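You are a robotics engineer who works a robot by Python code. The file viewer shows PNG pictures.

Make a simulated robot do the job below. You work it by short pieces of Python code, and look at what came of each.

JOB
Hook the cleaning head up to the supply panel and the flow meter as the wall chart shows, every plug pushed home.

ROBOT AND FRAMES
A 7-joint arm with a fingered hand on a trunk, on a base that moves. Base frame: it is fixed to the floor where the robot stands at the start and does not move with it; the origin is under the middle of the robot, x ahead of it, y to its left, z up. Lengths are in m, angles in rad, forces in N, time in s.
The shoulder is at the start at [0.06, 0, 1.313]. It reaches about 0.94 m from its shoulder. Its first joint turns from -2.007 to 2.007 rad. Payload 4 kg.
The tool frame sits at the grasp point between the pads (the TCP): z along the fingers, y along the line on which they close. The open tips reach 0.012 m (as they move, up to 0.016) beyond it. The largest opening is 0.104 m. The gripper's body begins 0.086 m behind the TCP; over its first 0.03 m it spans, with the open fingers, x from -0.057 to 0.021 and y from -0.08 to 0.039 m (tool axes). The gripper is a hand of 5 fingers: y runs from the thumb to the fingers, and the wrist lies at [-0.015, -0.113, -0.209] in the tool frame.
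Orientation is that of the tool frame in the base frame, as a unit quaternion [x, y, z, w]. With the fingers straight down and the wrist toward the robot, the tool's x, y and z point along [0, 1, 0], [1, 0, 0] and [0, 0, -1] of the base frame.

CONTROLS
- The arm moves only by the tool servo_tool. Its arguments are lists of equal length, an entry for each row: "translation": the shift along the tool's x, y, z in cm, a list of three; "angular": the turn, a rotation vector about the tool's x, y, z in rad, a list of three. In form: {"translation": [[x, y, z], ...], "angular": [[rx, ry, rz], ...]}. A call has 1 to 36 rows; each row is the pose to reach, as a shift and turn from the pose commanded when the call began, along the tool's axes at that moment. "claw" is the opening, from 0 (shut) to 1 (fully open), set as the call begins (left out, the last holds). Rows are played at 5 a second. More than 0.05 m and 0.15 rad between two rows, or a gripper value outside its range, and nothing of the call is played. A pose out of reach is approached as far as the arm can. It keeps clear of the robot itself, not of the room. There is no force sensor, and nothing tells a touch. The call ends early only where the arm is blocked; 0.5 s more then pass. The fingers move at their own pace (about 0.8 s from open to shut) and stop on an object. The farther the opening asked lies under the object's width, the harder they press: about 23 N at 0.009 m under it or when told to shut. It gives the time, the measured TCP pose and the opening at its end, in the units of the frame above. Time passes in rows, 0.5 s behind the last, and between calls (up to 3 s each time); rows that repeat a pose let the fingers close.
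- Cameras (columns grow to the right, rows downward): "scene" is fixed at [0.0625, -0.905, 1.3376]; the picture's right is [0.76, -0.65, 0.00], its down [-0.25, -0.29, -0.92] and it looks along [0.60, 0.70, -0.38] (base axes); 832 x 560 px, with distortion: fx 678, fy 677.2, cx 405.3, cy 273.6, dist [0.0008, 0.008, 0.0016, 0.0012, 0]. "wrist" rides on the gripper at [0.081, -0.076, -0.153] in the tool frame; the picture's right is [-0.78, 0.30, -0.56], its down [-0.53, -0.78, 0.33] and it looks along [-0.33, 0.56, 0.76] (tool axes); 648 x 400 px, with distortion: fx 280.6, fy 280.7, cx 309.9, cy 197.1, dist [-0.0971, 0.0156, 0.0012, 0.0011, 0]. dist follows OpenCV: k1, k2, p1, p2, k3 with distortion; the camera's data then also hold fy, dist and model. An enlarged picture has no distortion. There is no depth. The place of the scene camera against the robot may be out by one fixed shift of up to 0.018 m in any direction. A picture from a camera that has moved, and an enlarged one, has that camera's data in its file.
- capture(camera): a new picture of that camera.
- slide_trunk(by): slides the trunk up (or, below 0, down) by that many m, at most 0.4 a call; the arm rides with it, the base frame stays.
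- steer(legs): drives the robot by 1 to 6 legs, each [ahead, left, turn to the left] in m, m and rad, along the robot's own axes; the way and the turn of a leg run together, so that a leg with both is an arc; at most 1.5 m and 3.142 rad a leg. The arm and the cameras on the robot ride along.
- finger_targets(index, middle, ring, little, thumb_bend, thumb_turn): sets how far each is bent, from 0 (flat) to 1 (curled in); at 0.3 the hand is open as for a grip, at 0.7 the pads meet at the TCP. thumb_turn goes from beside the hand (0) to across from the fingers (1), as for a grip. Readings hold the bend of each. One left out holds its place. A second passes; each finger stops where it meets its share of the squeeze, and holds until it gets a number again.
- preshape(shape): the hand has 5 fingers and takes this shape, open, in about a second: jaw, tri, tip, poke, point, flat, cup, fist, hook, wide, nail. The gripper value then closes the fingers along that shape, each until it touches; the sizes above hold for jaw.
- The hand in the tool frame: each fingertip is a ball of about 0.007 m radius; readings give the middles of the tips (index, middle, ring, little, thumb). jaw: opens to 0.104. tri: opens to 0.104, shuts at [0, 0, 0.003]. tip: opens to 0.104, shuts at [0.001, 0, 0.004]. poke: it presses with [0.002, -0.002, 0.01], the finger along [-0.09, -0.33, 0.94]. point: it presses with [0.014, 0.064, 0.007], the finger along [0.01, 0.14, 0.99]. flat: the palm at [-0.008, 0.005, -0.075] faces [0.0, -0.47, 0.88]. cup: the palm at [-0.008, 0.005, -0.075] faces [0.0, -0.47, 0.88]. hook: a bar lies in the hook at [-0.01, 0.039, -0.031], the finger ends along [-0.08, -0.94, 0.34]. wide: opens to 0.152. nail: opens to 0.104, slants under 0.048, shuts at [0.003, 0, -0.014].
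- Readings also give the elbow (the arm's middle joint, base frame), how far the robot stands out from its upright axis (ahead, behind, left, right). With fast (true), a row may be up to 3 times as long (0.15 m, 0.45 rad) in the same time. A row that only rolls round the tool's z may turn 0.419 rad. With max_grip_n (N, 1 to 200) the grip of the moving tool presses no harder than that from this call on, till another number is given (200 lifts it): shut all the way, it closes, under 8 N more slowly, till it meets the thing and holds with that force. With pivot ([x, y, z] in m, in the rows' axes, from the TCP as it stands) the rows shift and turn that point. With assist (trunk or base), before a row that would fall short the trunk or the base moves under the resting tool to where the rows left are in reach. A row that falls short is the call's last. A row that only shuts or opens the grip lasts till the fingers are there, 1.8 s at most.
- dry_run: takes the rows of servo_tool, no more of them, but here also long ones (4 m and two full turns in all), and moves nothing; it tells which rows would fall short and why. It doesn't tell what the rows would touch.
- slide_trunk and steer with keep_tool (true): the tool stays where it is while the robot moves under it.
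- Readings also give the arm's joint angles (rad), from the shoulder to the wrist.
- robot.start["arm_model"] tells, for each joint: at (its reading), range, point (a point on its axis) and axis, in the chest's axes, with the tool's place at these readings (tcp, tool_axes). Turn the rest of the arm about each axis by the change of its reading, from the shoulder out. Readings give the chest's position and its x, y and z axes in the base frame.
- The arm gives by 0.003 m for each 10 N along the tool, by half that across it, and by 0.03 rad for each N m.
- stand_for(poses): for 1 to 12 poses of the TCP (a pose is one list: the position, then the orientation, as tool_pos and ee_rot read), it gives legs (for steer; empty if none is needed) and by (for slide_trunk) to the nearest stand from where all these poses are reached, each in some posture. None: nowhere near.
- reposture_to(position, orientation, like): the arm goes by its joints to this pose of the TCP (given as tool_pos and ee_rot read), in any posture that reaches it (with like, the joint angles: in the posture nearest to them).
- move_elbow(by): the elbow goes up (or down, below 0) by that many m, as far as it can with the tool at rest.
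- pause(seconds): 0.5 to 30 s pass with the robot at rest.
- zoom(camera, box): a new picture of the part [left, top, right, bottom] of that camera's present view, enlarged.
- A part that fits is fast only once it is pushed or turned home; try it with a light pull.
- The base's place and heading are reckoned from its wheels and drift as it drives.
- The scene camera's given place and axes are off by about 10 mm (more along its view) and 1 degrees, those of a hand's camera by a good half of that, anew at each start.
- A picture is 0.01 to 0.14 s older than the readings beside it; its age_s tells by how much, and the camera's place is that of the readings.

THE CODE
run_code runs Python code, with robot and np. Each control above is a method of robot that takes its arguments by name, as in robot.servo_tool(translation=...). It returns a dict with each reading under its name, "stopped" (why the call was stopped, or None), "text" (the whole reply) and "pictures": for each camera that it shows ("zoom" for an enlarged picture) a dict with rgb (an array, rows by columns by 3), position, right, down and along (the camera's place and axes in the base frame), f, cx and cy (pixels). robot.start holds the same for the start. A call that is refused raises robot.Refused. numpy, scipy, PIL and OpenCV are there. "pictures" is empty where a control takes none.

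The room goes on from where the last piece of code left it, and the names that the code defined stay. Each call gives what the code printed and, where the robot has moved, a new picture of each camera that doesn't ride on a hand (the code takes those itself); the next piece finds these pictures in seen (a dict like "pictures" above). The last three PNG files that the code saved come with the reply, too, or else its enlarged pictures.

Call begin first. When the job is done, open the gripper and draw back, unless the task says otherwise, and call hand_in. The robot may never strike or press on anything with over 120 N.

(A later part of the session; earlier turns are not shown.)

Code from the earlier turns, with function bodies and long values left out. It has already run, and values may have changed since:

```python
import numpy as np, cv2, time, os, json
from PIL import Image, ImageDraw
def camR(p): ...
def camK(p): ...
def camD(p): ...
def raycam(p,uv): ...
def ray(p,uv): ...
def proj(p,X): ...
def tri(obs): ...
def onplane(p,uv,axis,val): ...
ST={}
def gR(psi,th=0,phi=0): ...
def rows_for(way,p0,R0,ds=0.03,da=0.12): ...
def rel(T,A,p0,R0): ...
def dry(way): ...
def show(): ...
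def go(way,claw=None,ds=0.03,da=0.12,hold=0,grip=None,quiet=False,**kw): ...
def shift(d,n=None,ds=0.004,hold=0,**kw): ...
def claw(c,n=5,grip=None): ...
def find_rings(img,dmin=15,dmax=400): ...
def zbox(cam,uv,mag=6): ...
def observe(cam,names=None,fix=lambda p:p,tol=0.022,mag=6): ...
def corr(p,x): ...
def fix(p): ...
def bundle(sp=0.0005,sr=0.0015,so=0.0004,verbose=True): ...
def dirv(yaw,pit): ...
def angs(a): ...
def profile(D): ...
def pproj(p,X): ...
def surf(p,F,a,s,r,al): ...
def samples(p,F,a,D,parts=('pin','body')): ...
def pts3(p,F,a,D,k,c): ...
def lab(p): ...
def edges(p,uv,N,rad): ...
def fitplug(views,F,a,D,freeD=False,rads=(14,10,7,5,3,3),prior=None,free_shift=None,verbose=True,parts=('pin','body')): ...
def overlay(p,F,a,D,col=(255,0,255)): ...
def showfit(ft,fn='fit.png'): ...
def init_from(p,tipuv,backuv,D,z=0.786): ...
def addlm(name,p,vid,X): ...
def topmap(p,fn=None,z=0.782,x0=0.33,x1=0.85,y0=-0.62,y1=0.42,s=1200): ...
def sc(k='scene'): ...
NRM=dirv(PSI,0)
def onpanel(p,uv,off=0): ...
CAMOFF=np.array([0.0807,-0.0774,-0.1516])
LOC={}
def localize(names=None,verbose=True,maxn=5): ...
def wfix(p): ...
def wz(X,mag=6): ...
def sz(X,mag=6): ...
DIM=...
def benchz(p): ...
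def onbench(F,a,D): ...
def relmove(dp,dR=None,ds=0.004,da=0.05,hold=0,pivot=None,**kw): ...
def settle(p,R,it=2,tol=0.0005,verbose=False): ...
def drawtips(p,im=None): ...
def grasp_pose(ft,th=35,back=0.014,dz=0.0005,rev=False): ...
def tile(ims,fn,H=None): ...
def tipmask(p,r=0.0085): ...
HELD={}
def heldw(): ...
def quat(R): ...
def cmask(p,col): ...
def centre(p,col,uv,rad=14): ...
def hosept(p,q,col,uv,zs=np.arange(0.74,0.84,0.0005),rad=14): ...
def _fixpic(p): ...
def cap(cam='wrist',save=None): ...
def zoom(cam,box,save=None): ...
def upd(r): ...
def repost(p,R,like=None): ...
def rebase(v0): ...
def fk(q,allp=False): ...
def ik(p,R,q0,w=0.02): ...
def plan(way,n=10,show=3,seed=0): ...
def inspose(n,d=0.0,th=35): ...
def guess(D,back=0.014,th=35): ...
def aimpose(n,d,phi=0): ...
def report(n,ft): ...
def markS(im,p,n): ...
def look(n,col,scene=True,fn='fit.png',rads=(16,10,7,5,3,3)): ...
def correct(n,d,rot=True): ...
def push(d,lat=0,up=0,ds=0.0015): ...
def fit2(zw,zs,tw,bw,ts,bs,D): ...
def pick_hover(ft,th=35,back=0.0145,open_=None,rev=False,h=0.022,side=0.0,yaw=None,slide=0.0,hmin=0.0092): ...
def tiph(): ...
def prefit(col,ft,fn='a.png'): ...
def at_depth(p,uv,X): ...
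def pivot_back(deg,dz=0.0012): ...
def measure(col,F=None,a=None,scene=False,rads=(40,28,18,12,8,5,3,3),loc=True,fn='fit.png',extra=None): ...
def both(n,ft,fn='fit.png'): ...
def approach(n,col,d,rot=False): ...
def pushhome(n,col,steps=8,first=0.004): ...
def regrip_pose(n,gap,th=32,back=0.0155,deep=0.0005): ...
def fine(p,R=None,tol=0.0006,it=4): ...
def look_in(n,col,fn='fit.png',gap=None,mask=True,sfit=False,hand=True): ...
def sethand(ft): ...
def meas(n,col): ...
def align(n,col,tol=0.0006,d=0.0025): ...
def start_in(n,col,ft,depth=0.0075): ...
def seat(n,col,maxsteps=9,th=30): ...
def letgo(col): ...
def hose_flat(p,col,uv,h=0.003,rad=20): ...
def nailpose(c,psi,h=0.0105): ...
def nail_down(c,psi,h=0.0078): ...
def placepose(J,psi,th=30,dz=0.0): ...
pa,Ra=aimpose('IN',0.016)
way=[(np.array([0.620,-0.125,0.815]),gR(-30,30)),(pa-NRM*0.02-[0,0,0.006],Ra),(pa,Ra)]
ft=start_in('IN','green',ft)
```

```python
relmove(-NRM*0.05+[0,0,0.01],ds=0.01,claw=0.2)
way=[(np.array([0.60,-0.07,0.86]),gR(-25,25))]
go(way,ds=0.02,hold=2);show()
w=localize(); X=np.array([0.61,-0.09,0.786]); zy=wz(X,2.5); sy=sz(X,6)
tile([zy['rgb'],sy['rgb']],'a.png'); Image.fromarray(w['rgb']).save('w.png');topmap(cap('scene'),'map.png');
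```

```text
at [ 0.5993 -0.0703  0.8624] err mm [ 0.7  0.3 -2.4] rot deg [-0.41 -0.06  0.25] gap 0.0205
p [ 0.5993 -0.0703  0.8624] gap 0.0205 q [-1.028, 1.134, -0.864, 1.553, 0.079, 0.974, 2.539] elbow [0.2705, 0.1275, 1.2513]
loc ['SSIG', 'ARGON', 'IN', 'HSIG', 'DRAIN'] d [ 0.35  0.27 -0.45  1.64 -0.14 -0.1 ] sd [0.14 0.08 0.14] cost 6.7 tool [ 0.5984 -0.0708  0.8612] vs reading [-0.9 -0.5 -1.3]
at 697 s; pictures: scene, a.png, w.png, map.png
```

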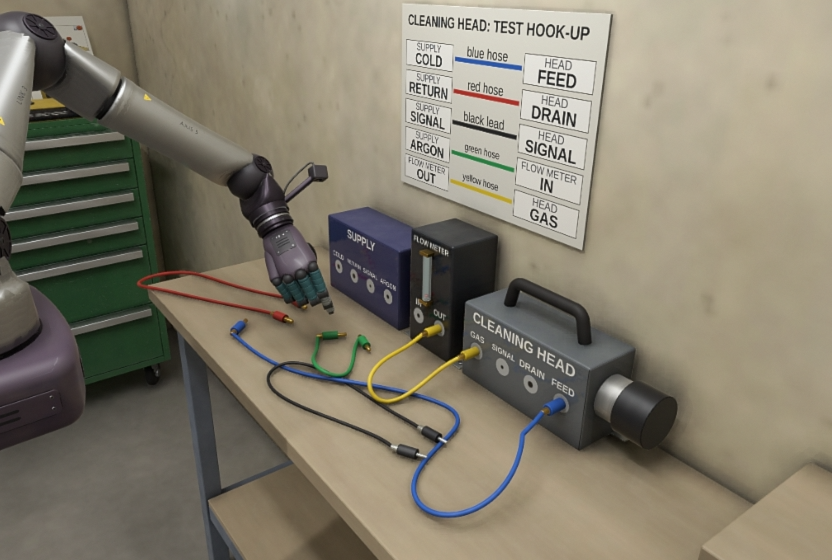

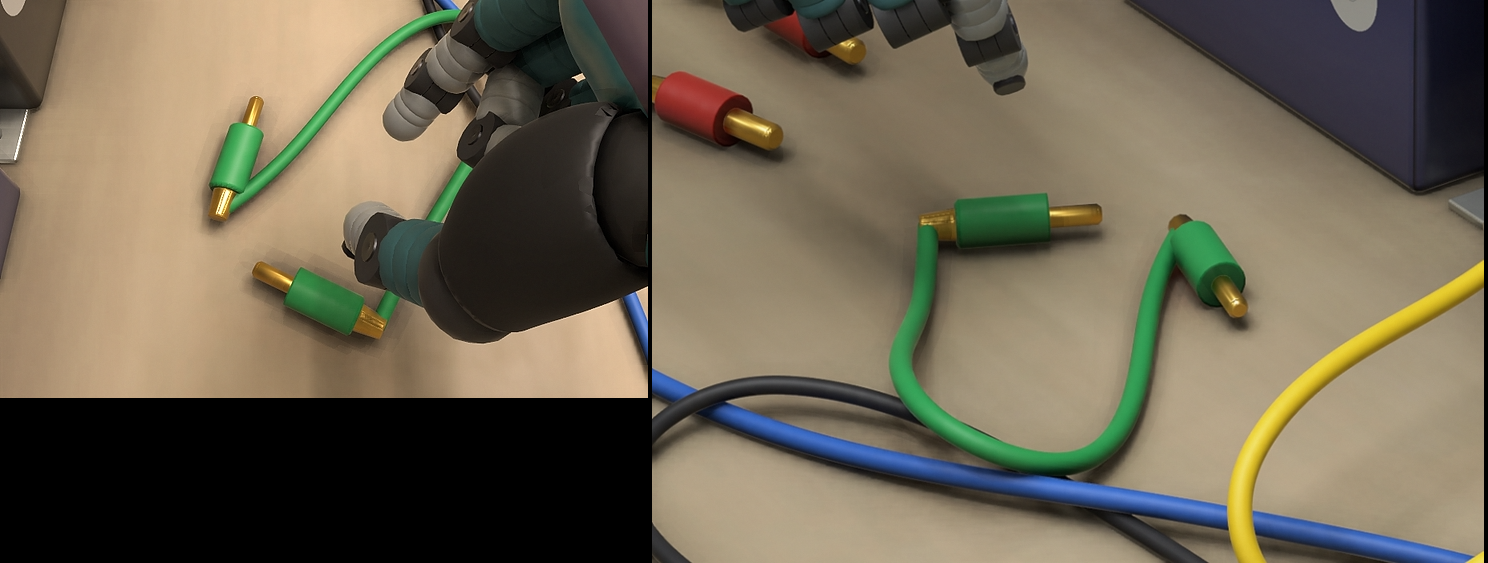

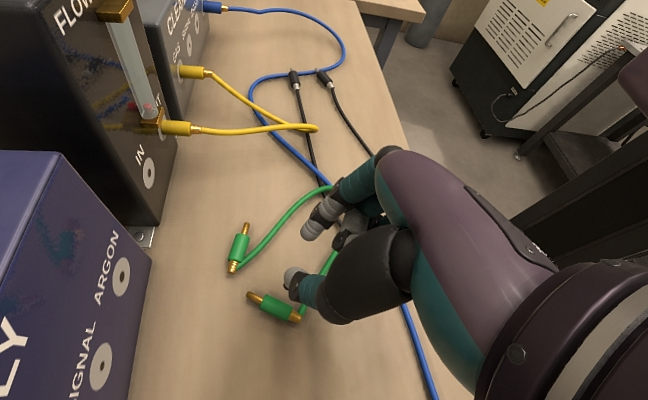

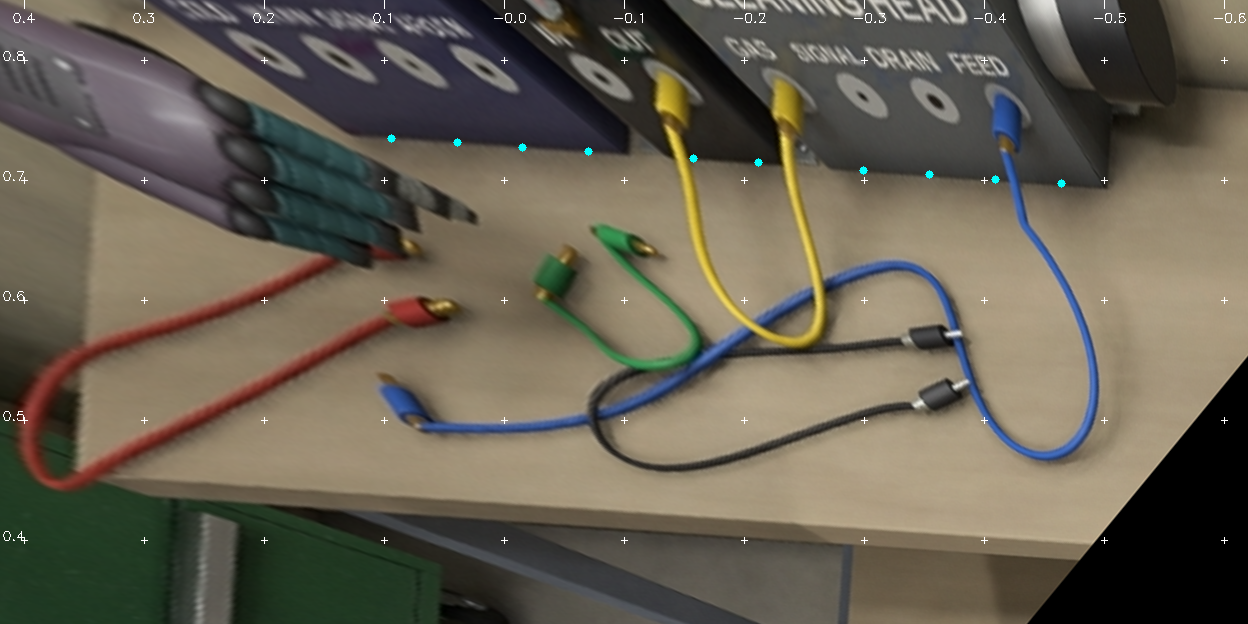

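```python
D=DIM['green']
f1=fit2(zy,sy,(254,267),(384,330),(1101-652,214),(920-652,226),D)
f2=fit2(zy,sy,(257,97),(217,220),(1240-652,312),(1177-652,221),D)
upd(robot.preshape(shape='nail'));claw(0.23,n=5)
def nail_hover(ft,th=22,back=0.015,h=0.0078,rev=False,yaw=None,phi=0,side=0):
    y,pit=angs(ft['a'])
    if yaw is not None: y=yaw
    R=gR(y+180,th,phi) if rev else gR(y,th,phi)
    t=np.array(ST['r']['fingertips']);m=(t[0]+t[4])/2
    c=ft['F']-ft['a']*back+side*dirv(y+90,0);c[2]=benchz(c)+h;p=c-R@m
    go((p+[0,0,0.028],R),ds=0.012,da=0.08,hold=2,quiet=True);localize(verbose=False,maxn=3);relmove(p+[0,0,0.017]-LOC['tp'],R@LOC['tR'].T,hold=2)
    localize(verbose=False,maxn=3);e=p+[0,0,0.006]-LOC['tp'];print('hover err',np.round(e*1e3,1));relmove(e,ds=0.003,hold=2)
    localize(verbose=False,maxn=3);e=p-LOC['tp'];print('low err',np.round(e*1e3,1));relmove(e*[0.6,0.6,1],ds=0.003,hold=2)
    localize(verbose=False,maxn=3);print('tip heights',tiph(),'err',np.round((p-LOC['tp'])*1e3,1),'gap',ST['r']['finger_gap'])
    return p,R
p,R=nail_hover(f1,th=22)
f=prefit('green',f1);print(ST['r']['fingertips'])
```

```text
tri [ 0.3  0.2 51. ]
F [ 0.627  -0.056   0.7855] yaw,pitch [-30.3  -0.2] D [ 6.8999 26.      2.92   15.1   ] inl [(0, 'pin', 45, 45), (0, 'body', 144, 144), (1, 'pin', 36, 45), (1, 'body', 113, 115)] sd [0.06 0.07 0.09 0.09 0.11] shifts [ 0.1  -0.08 -0.01 -0.1   0.08  0.01]
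tri [ 0.3  0.1 52.5]
F [ 0.6417 -0.1172  0.7853] yaw,pitch [-107.9   -0.8] D [ 6.8999 26.      2.92   15.1   ] inl [(0, 'pin', 41, 41), (0, 'body', 109, 119), (1, 'pin', 48, 51), (1, 'body', 109, 123)] sd [0.07 0.09 0.11 0.1  0.17] shifts [ 0.09 -0.06  0.02 -0.09  0.06 -0.02]
gap 0.024 tips [[0.0033, 0.0188, -0.0139], [-0.0095, -0.0041, -0.0475], [0.0021, -0.02, -0.0153]] p [ 0.5994 -0.0702  0.8627]
hover err [  1.5  -0.3 -10.5]
low err [ 0.   0.2 -6. ]
tip heights [ 8.8 10.3] err [-0.5 -0.8 -1.3] gap 0.0241
in hand: F [16.1  0.5 -7. ] lean 23.7 side 2.0 s=-10.2 below pads -17.5 y 0.1 gap 0.0241
[[0.0033, 0.0188, -0.0139], [-0.0095, -0.0041, -0.0475], [-0.0243, -0.0074, -0.0562], [-0.0369, -0.008, -0.0619], [0.0023, -0.0197, -0.0161]]
at 705 s; pictures: scene, a.png
```

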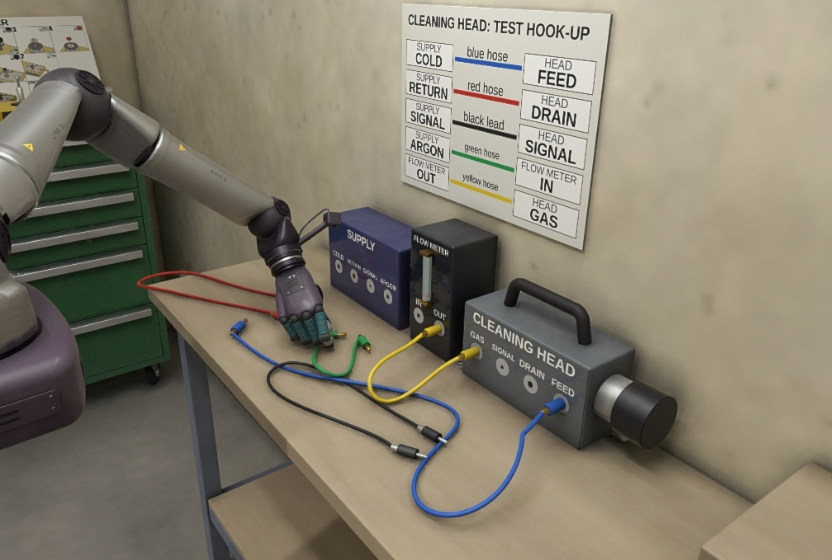

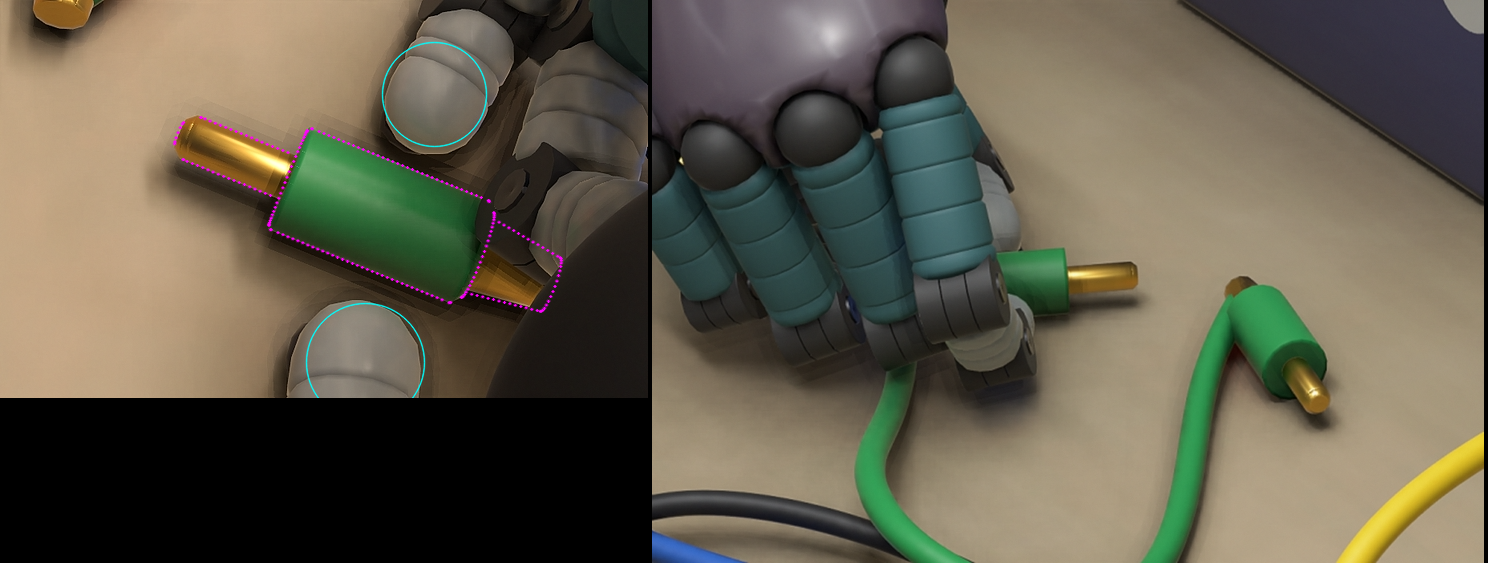

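```python
claw(0,n=8,grip=5)
ft=measure('green',fn=None);im0=ft['im']
relmove([0,0,0.010],hold=2)
ft=measure('green',extra=[sz(heldw()[0],10)['rgb']]);print(ST['r']['fingertips'])
Image.fromarray(im0).save('a.png')
```

```text
gap 0.0099 tips [[0.0038, 0.0116, -0.0139], [-0.0093, -0.0038, -0.0539], [0.0035, -0.0125, -0.0164]] p [ 0.6184 -0.0503  0.773 ]
inl 0.64 in hand: F [16.2 -2.4 -7.1] lean 21.3 side -3.9 s=-11.2 below pads -17.1 y -1.6 gap 0.0099
inl 0.63 in hand: F [15.4 -2.8 -5.9] lean 26.4 side -2.4 s=-9.4 below pads -16.7 y -2.4 gap 0.0096
[[0.0027, 0.01, -0.0135], [-0.0092, -0.0029, -0.0543], [-0.0254, -0.0051, -0.0614], [-0.0359, -0.0064, -0.0664], [0.0026, -0.0134, -0.0146]]
at 708 s; pictures: scene, fit.png, a.png
```

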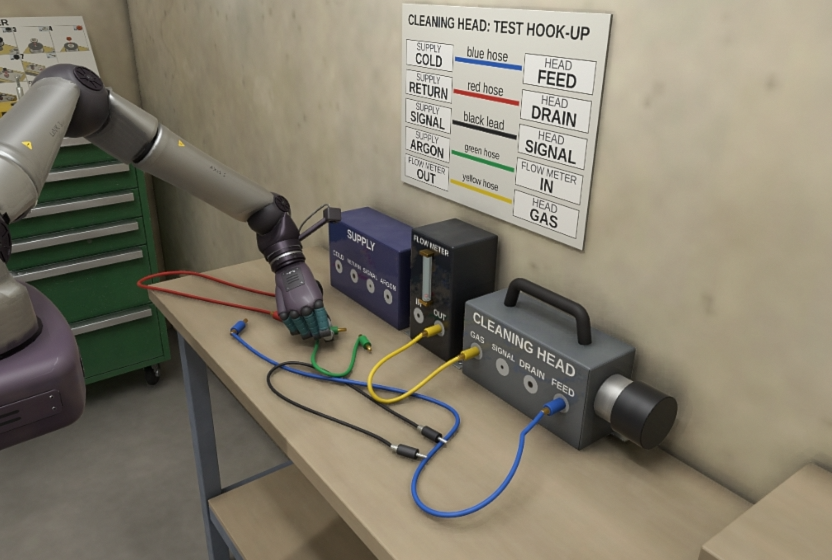

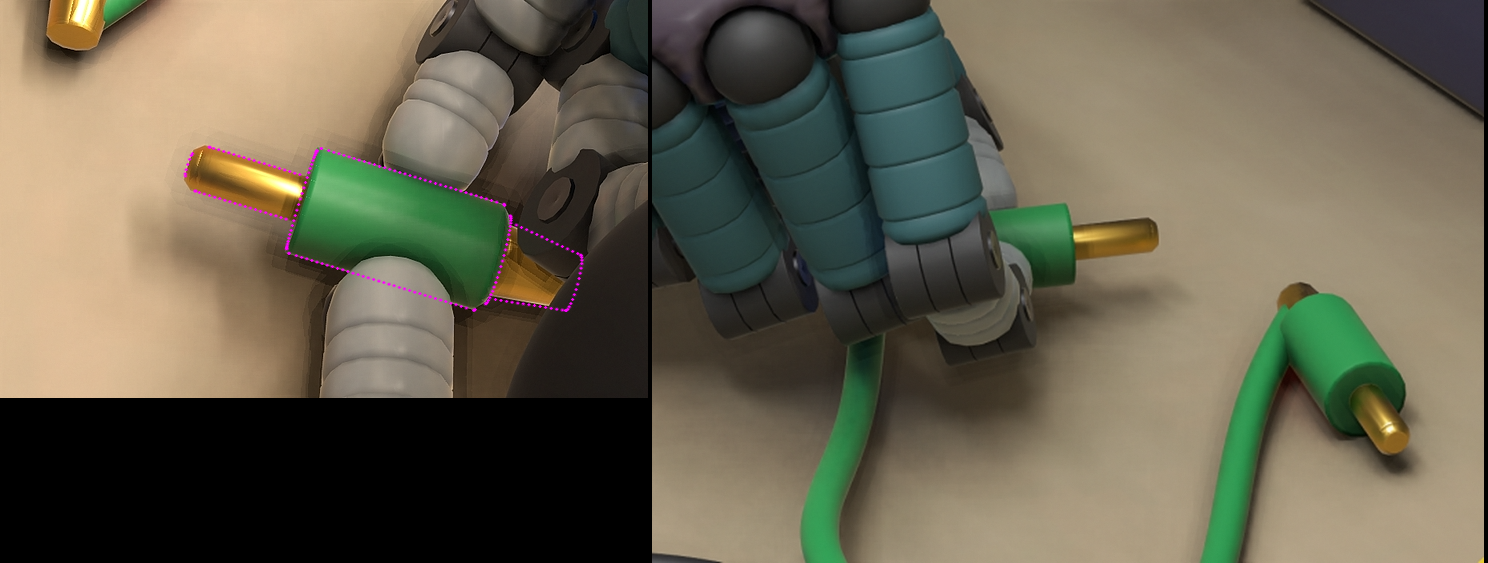

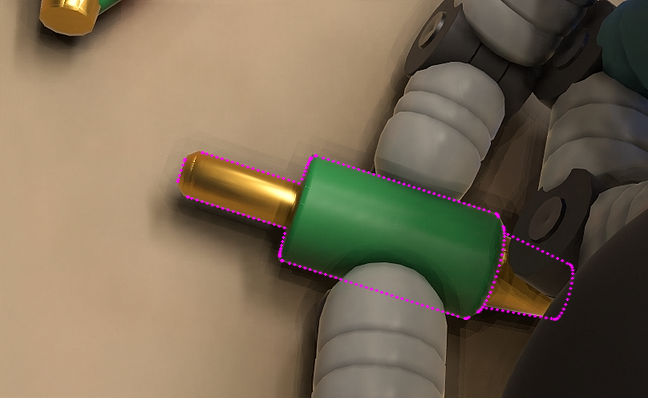

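```python
REAL_TIP=np.array([-0.0003,0,0.0049]);REAL_NAIL=np.array([0.0027,0,-0.014])
REAL=REAL_NAIL
claw(0,n=6,grip=12)
ft=measure('green',fn=None)
upd(robot.pause(seconds=4))
ft=measure('green',extra=[sz(heldw()[0],10)['rgb']]);print(ST['r']['fingertips'])
```

```text
gap 0.0083 tips [[0.0041, 0.0099, -0.0134], [-0.009, -0.0024, -0.0575], [0.0026, -0.0134, -0.0146]] p [ 0.6166 -0.0497  0.7808]
inl 0.63 in hand: F [15.8 -2.8 -5.8] lean 26.0 side -1.5 s=-15.5 below pads 1.6 y -2.4 gap 0.0083
inl 0.63 in hand: F [15.9 -2.8 -5.8] lean 26.2 side -1.5 s=-15.5 below pads 1.5 y -2.4 gap 0.0083
[[0.0041, 0.0099, -0.0134], [-0.009, -0.0024, -0.0575], [-0.025, -0.0048, -0.0644], [-0.036, -0.0058, -0.0701], [0.0026, -0.0134, -0.0146]]
at 714 s; pictures: scene, fit.png
```

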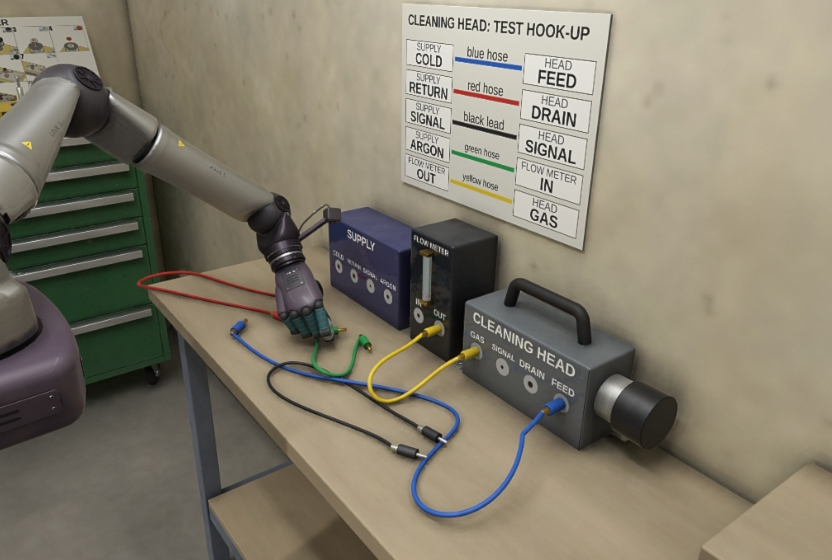

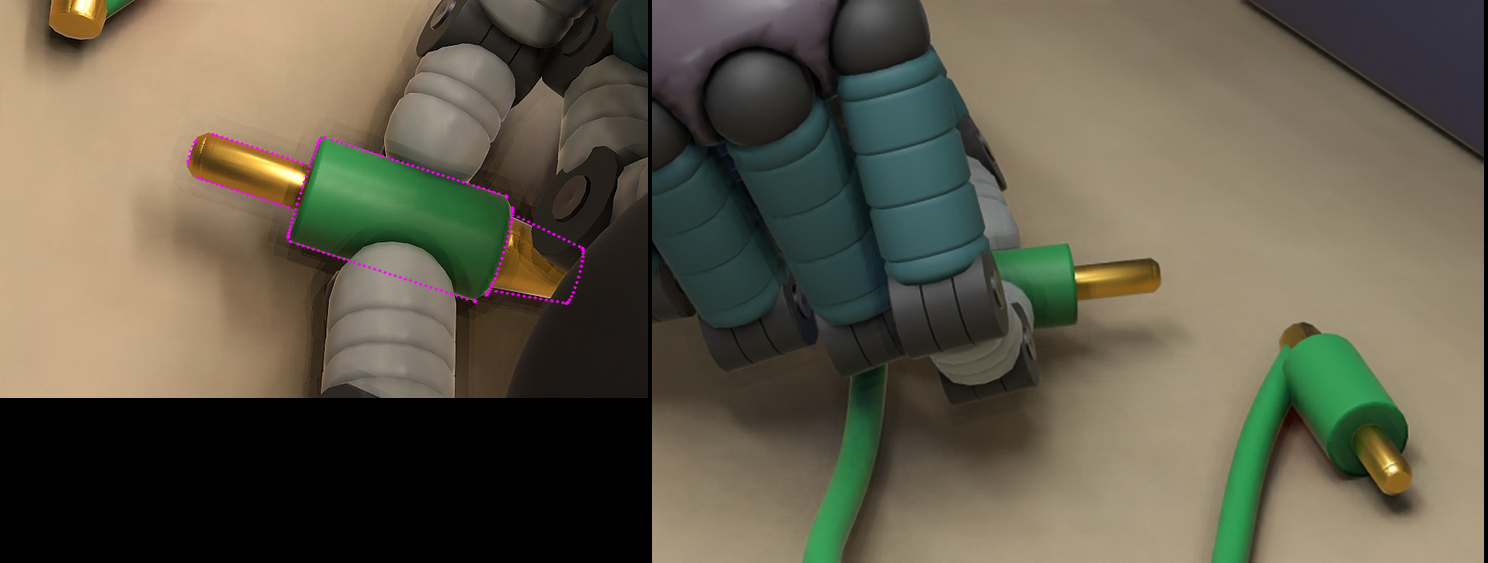

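```python
def placepose(J,psi,th=22,dz=0.0):
    R=gR(psi,th);D=HELD['D'];Jt=HELD['F']-HELD['a']*(D[1]+0.010);ct=HELD['F']-HELD['a']*D[1]/2
    p=np.array([J[0],J[1],0.0])-R@Jt;p[2]=benchz(p)+D[0]+dz-(R@ct)[2]
    return p,R
way=[placepose((0.575,-0.022),0,dz=0.010)]
go(way,ds=0.006,da=0.06,hold=2)
localize(verbose=False,maxn=3)
p,R=placepose((0.575,-0.022),0,dz=0.0015);relmove(p-LOC['tp'],ds=0.003,hold=2)
claw(0.23,n=5);relmove([0,0,0.04],ds=0.01)
way=[(np.array([0.57,-0.14,0.85]),gR(45,5))]
print(dry(way)['text'][:100]);go(way,claw=0.17,ds=0.02,hold=2);show()
w=localize(); X=np.array([0.61,-0.11,0.782]); zy=wz(X,2.5); sy=sz(X,6)
tile([zy['rgb'],sy['rgb']],'a.png');topmap(cap('scene'),'map.png');
```

```text
at [ 0.5978 -0.022   0.7848] err mm [ 0.5 -1.9 -1.5] rot deg [-0.04 -0.1   0.24] gap 0.0083
gap 0.024 tips [[0.0029, 0.0191, -0.0142], [-0.0079, -0.0036, -0.0479], [0.0021, -0.0199, -0.0158]] p [ 0.5976 -0.0227  0.7749]
every row is in reach
fingertips at the last pose, as now bent (base frame): [[0.583, -0.151, 0.864]
at [ 0.5699 -0.1389  0.8498] err mm [ 0.1 -1.1  0.2] rot deg [-0.04  0.32 -0.2 ] gap 0.0182
p [ 0.5699 -0.1389  0.8498] gap 0.0182 q [-0.806, 0.85, -0.747, 2.046, -0.459, 0.023, 1.63] elbow [0.2889, 0.0439, 1.3333]
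loc ['ARGON', 'SSIG', 'IN', 'DRAIN', 'HSIG'] d [ 0.51  0.76 -0.49  0.88 -0.06 -1.12] sd [0.14 0.1  0.13] cost 5.5 tool [ 0.5717 -0.1387  0.8488] vs reading [ 1.8  0.2 -1. ]
at 723 s; pictures: scene, a.png, map.png
```

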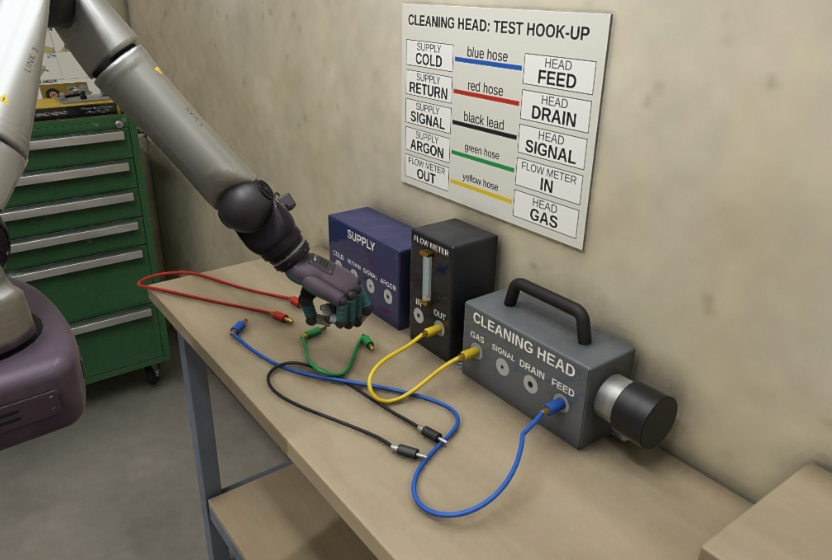

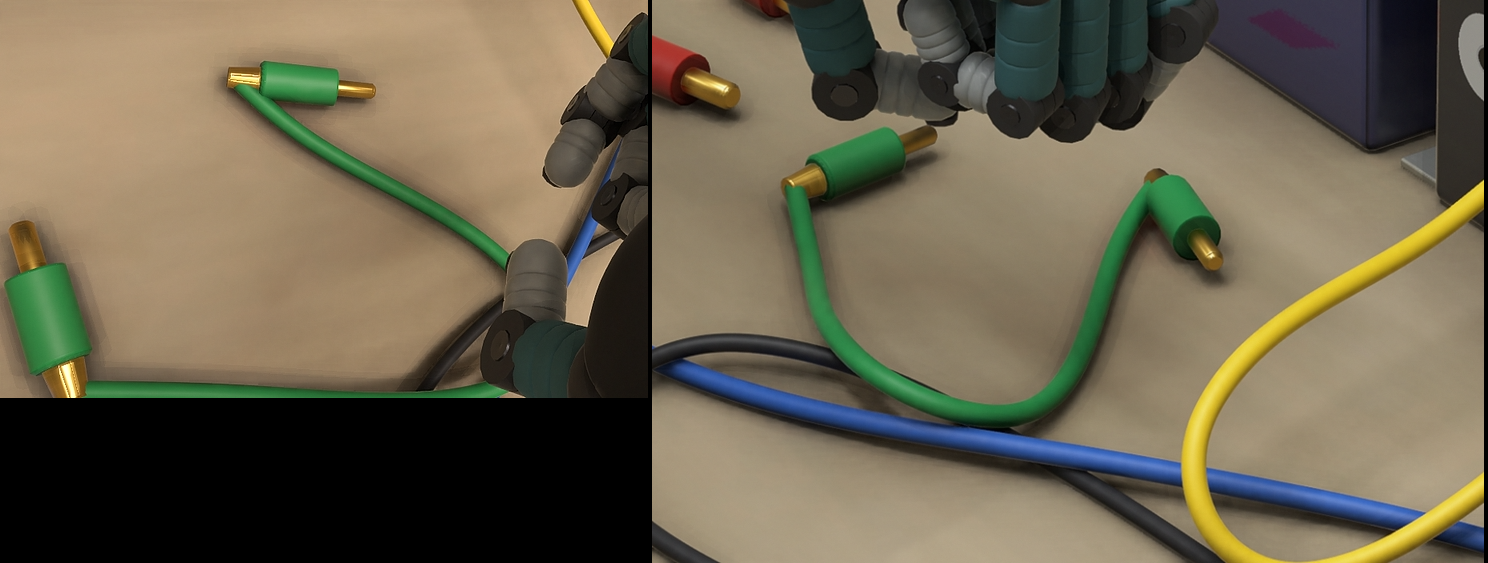

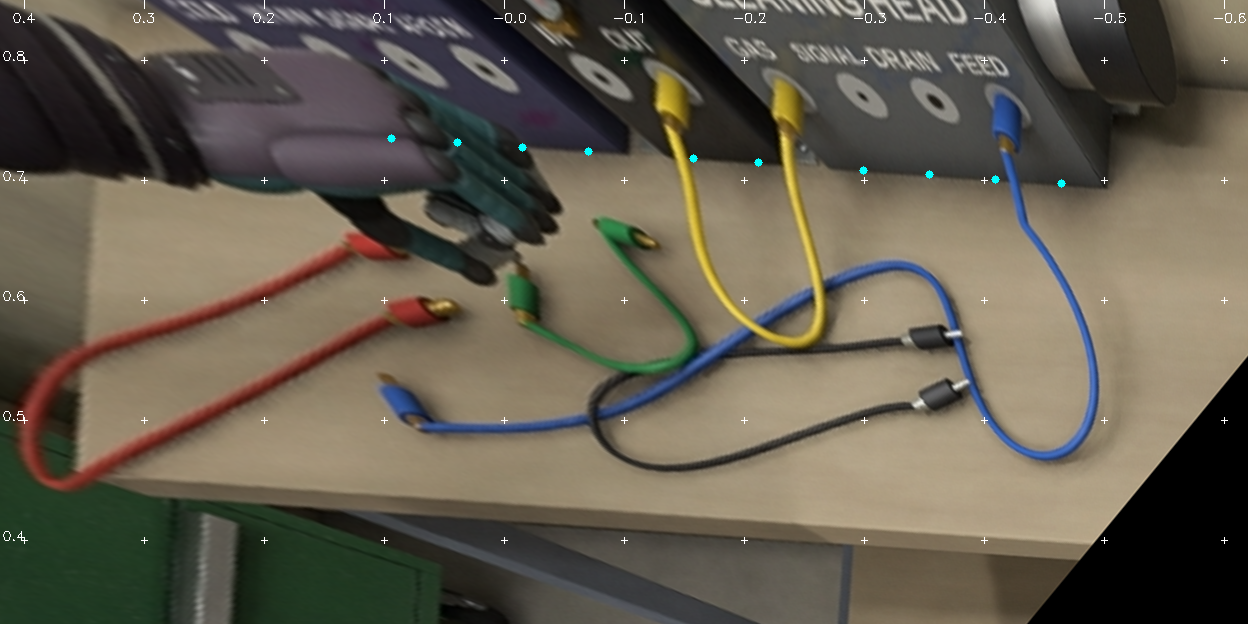

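```python
f2=fit2(zy,sy,(376,90),(229,76),(1216-652,262),(1156-652,176),D)
X=hosept(zy,sy,'green',(415,196),zs=np.arange(0.775,0.80,0.0005));X2,psi=hose_flat(zy,'green',(415,196));J2=f2['F']-f2['a']*0.036
print(X,X2,psi,J2,np.linalg.norm(X-J2))
p,R=nail_down(X,psi)
tile([wz(X,3)['rgb'],sz(X,7)['rgb']],'a.png')
```

```text
tri [ 0.1  0.2 51. ]
F [ 0.6478 -0.1188  0.7853] yaw,pitch [-108.    -0.7] D [ 6.8999 26.      2.92   15.1   ] inl [(0, 'pin', 43, 43), (0, 'body', 103, 113), (1, 'pin', 43, 51), (1, 'body', 101, 123)] sd [0.08 0.08 0.12 0.11 0.17] shifts [ 0.04 -0.02  0.01 -0.04  0.02 -0.01]
[ 0.5995 -0.135   0.7815] [ 0.5993 -0.1351  0.7816] 43.25883204669398 [ 0.6589 -0.0846  0.7857] 0.07804874879168638
tip heights [8.1 9.1] err [-0.6 -0.1 -0.8]
at 727 s; pictures: scene, a.png
```

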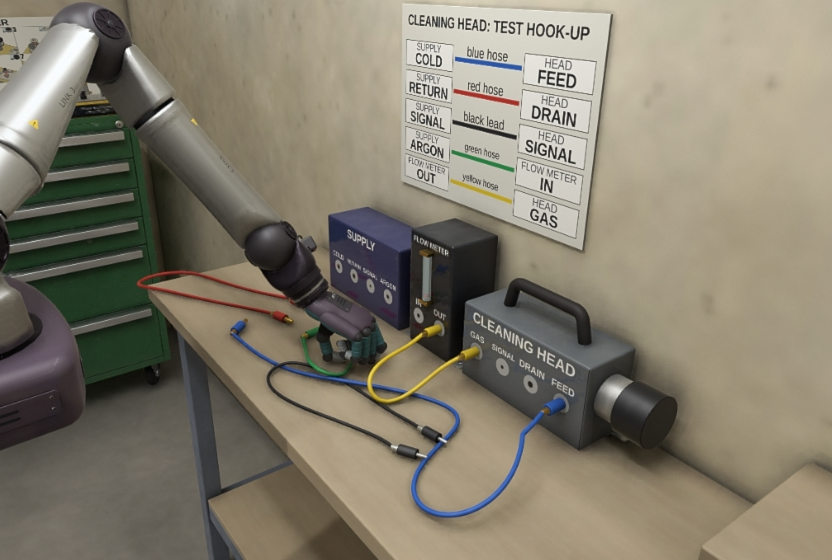

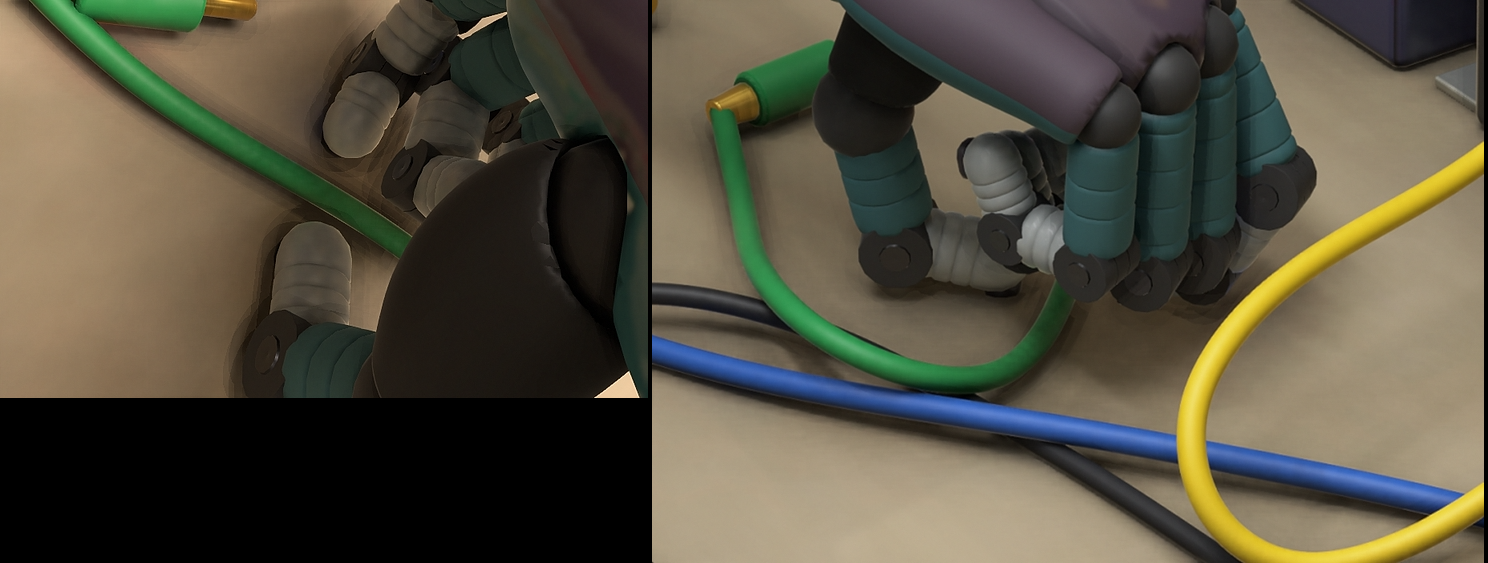

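```python
claw(0,n=7,grip=5)
relmove([0,0,0.016],ds=0.006,hold=1)
z_=ST['p'][2]
way=[(np.array([0.555,-0.12,z_]),gR(30,0)),(np.array([0.52,-0.11,z_]),gR(15,0))]
print(dry(way)['text'][:60])
go(way,ds=0.005,da=0.05,hold=2)
w=localize(verbose=False,maxn=3);X=np.array([0.58,-0.08,0.785])
tile([wz(X,2)['rgb'],sz(X,5)['rgb']],'a.png')
```

```text
gap 0.0001 tips [[0.0051, 0.003, -0.0133], [-0.008, -0.0024, -0.0533], [0.0022, -0.0127, -0.016]] p [ 0.5984 -0.1366  0.7727]
every row is in reach
fingertips at the last pose, as now be
at [ 0.5183 -0.1102  0.7884] err mm [ 1.7  0.2 -1.8] rot deg [-0.08 -0.24  0.07] gap 0.0001
at 734 s; pictures: scene, a.png
```

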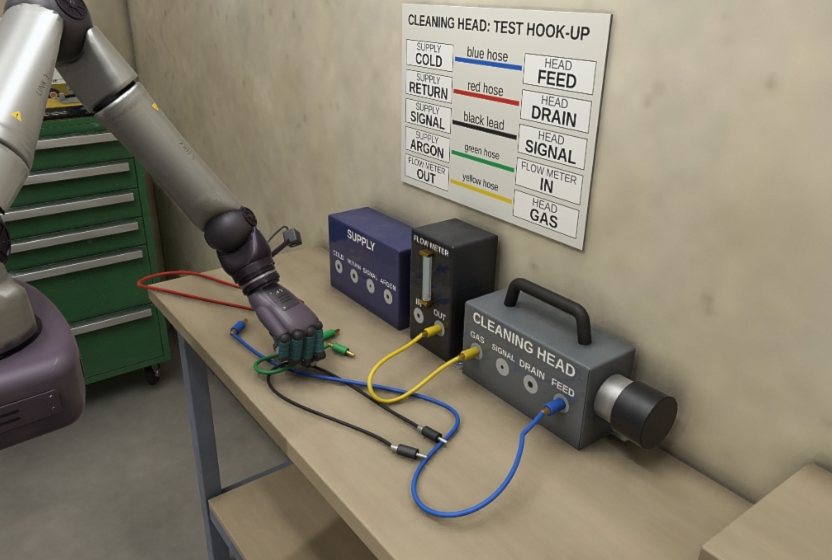

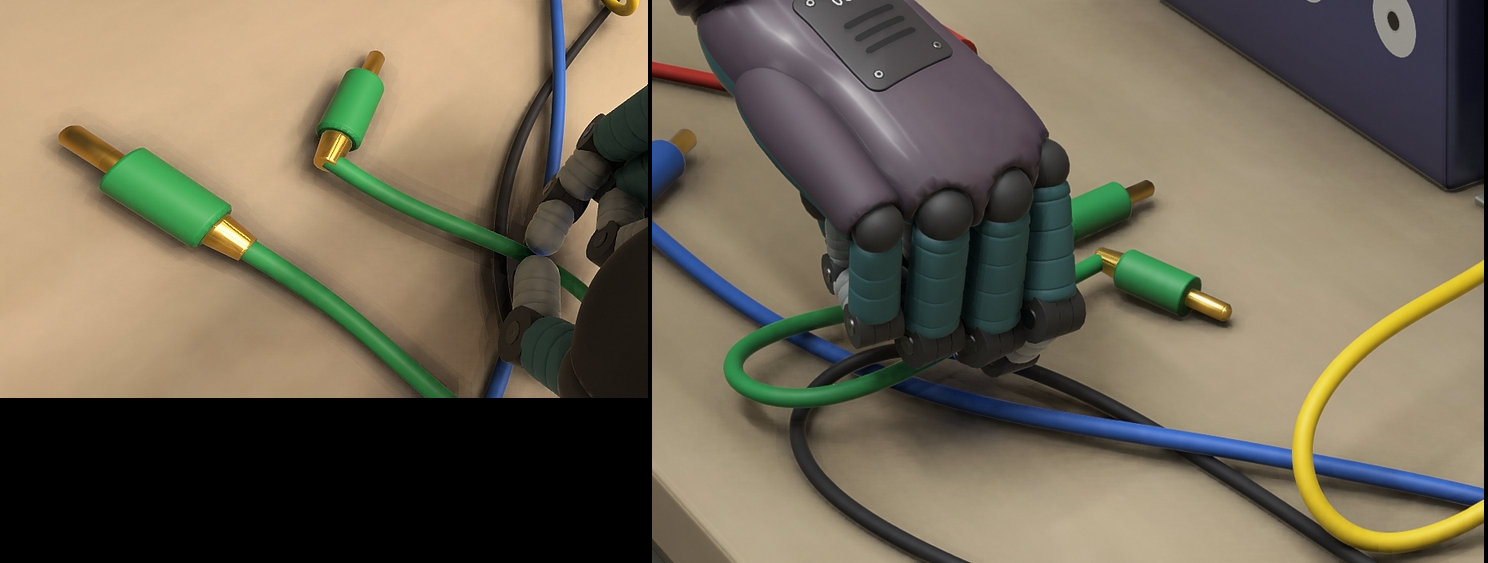

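```python
go((np.array([0.482,-0.108,z_]),gR(8,0)),ds=0.012,da=0.05,hold=2)
relmove([0,0,-0.008],hold=1)
claw(0.22,n=5);relmove([0,0,0.05],ds=0.01,hold=1)
topmap(cap('scene'),'map.png');show()
```

```text
at [ 0.4831 -0.1062  0.784 ] err mm [-1.1 -1.8  2.6] rot deg [-0.23 -0.02 -0.36] gap 0.0001
gap 0.0236 tips [[0.0014, 0.0194, -0.0139], [-0.0076, -0.0041, -0.0481], [0.0023, -0.0199, -0.0146]] p [ 0.4838 -0.1075  0.7777]
p [ 0.4821 -0.1086  0.8275] gap 0.0234 q [-0.963, 0.885, -0.661, 2.004, -0.202, 0.593, 2.053] elbow [0.2622, 0.075, 1.3248]
at 740 s; pictures: scene, map.png
```

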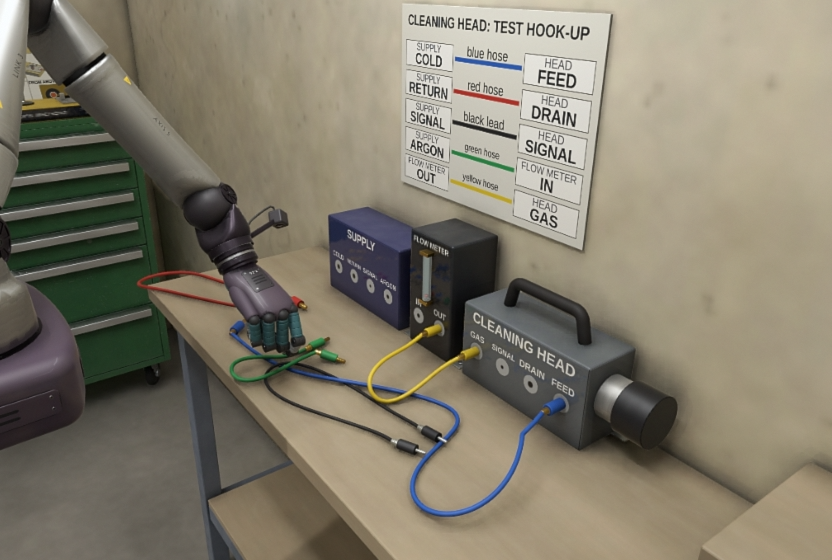

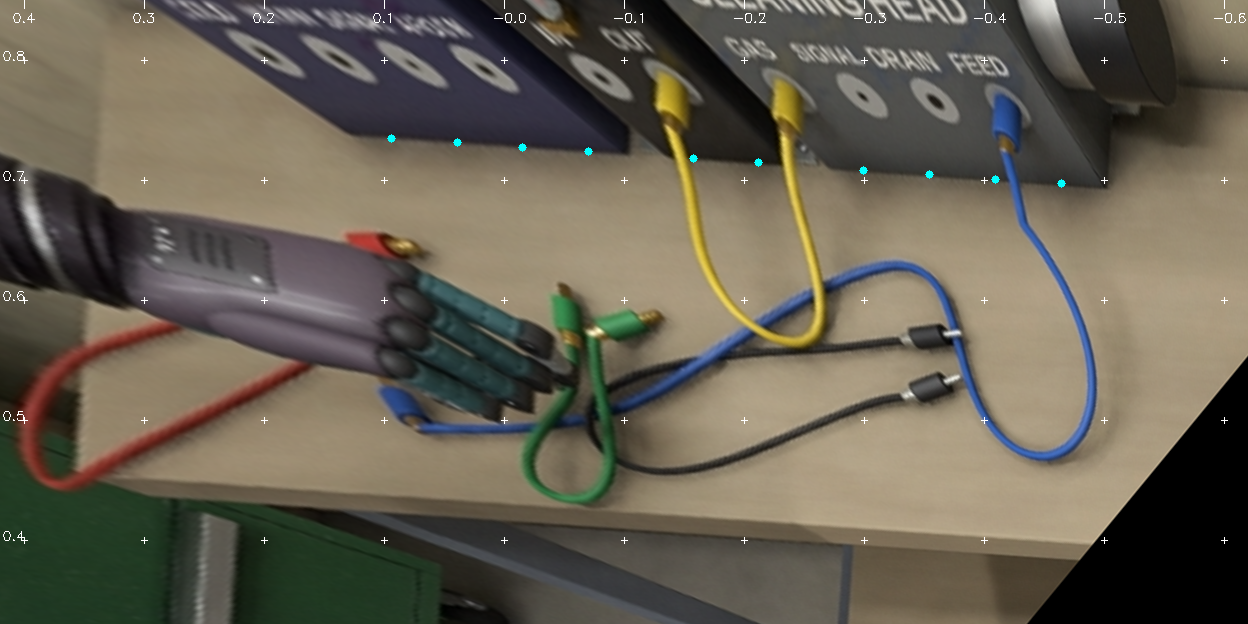

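```python
go((np.array([0.49,-0.11,0.93]),gR(0,10)),ds=0.03,quiet=True)
way=[(np.array([0.49,-0.11,0.95]),gR(-10,15)),(np.array([0.55,-0.085,0.84]),gR(-68,20)),(np.array([0.573,-0.105,0.775]),gR(-70,22)),(np.array([0.62,-0.14,0.81]),gR(-20,24)),inspose('IN',0.0,26)]
Q=plan(way,n=8)
```

```text
score 0.05 margin 0.37 [ 0.02  0.5   0.55  2.02  2.17 -1.23 -0.19] -> [-0.01  1.01  0.3   1.49  1.77 -1.   -0.19] elbow [ 0.28 -0.15  1.41] [ 0.41 -0.14  1.29]
score 0.04 margin 0.37 [-0.04  0.48  0.49  2.02  2.2  -1.21 -0.21] -> [-0.01  1.01  0.3   1.49  1.77 -1.   -0.19] elbow [ 0.27 -0.14  1.41] [ 0.41 -0.14  1.29]
score 0.04 margin 0.37 [ 0.1   0.52  0.66  2.02  2.13 -1.27 -0.16] -> [-0.01  1.01  0.3   1.49  1.77 -1.   -0.19] elbow [ 0.28 -0.16  1.4 ] [ 0.41 -0.14  1.29]
at 742 s; pictures: scene
```

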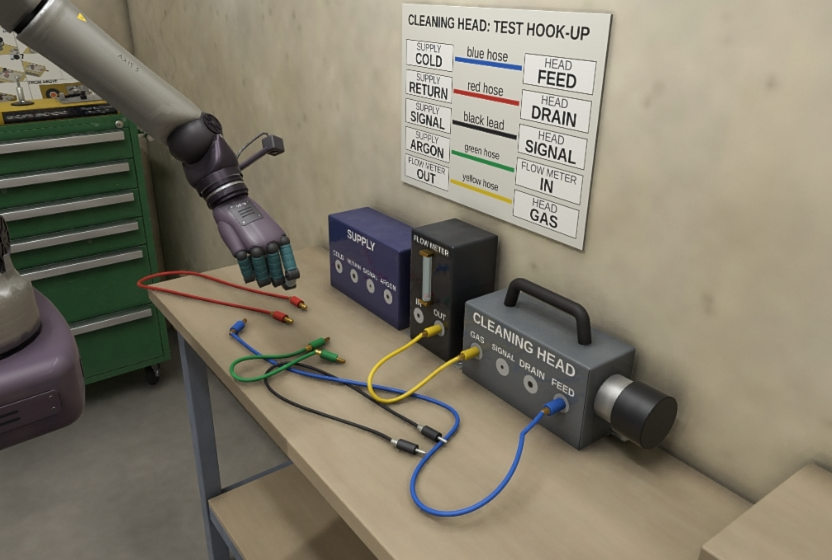

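```python
def jpath(q0,q1,n=11):
    P=[];C=[]
    for s in np.linspace(0,1,n):
        p,R=fk(np.array(q0)*(1-s)+np.array(q1)*s);P.append(p);C.append(p+R@CAMOFF)
    P=np.array(P);C=np.array(C);print('tool range',P.min(0),P.max(0),'cam',C.min(0),C.max(0));return P
pt,Rt=np.array([0.48,-0.11,0.98]),gR(-10,15)
go((pt,Rt),quiet=True);show()
q1,e=ik(pt,Rt,Q[0][0]);print(q1,e)
P=jpath(ST['r']['joint angles'],q1)
if P[:,2].min()>0.88 and P[:,0].max()<0.62:
    repost(pt,Rt,like=q1);show()
    print(dry(way[1:])['text'][:80])
    go(way[1],claw=0.23,ds=0.02,hold=2);show()
    w=localize(); X=np.array([0.57,-0.105,0.786]); zy=wz(X,3); sy=sz(X,8)
    tile([zy['rgb'],sy['rgb']],'a.png')
```

```text
p [ 0.4787 -0.1101  0.9775] gap 0.0234 q [-1.302, 0.572, -1.025, 2.042, -0.25, 0.92, 2.323] elbow [0.1576, 0.0369, 1.398]
[ 0.1769  0.4436  0.7515  2.0377  2.1827 -1.3222 -0.2146] 0.0003082618573952198
tool range [ 0.4791 -0.11    0.9132] [0.6275 0.0767 0.9844] cam [ 0.5303 -0.0405  1.0985] [0.5572 0.0248 1.1607]
at 743 s; pictures: scene
```

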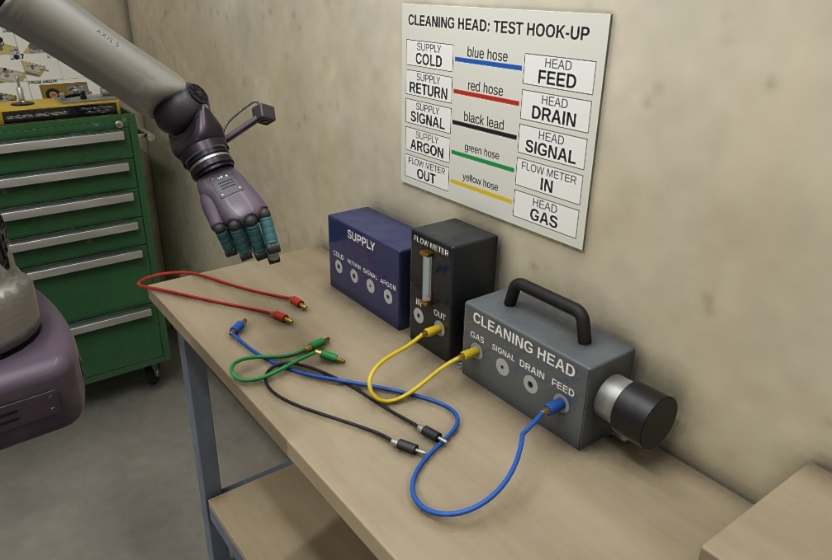

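```python
pt,Rt=np.array([0.45,-0.11,1.0]),gR(-10,15)
go((pt,Rt),quiet=True)
q1,e=ik(pt,Rt,Q[0][0]);P=jpath(ST['r']['joint angles'],q1)
repost(pt,Rt,like=q1);show()
print(dry(way[1:])['text'][:80])
go(way[1],claw=0.23,ds=0.02,hold=2);show()
w=localize(); X=np.array([0.57,-0.105,0.786]); zy=wz(X,3); sy=sz(X,8)
tile([zy['rgb'],sy['rgb']],'a.png')
```

```text
tool range [ 0.45   -0.11    0.9337] [0.6022 0.0962 1.007 ] cam [ 0.5016 -0.0405  1.1177] [0.5305 0.0342 1.1818]
p [ 0.4504 -0.11    0.9984] gap 0.0234 q [0.307, 0.375, 0.935, 2.101, 2.225, -1.375, -0.202] elbow [0.2278, -0.1856, 1.43]
every row is in reach
fingertips at the last pose, as now bent (base frame): [[0
at [ 0.5491 -0.0841  0.8419] err mm [ 0.9 -0.9 -1.9] rot deg [ 0.17  0.04 -0.02] gap 0.0235
p [ 0.5491 -0.0841  0.8419] gap 0.0235 q [0.002, 1.121, 0.583, 1.342, 2.412, -1.606, 0.51] elbow [0.4231, -0.1482, 1.2546]
loc [] d [0. 0. 0. 0. 0. 0.] sd [0.55 0.55 0.55] cost 0.0 tool [ 0.5486 -0.0841  0.8415] vs reading [-0.5 -0.  -0.4]
at 752 s; pictures: scene, a.png
```

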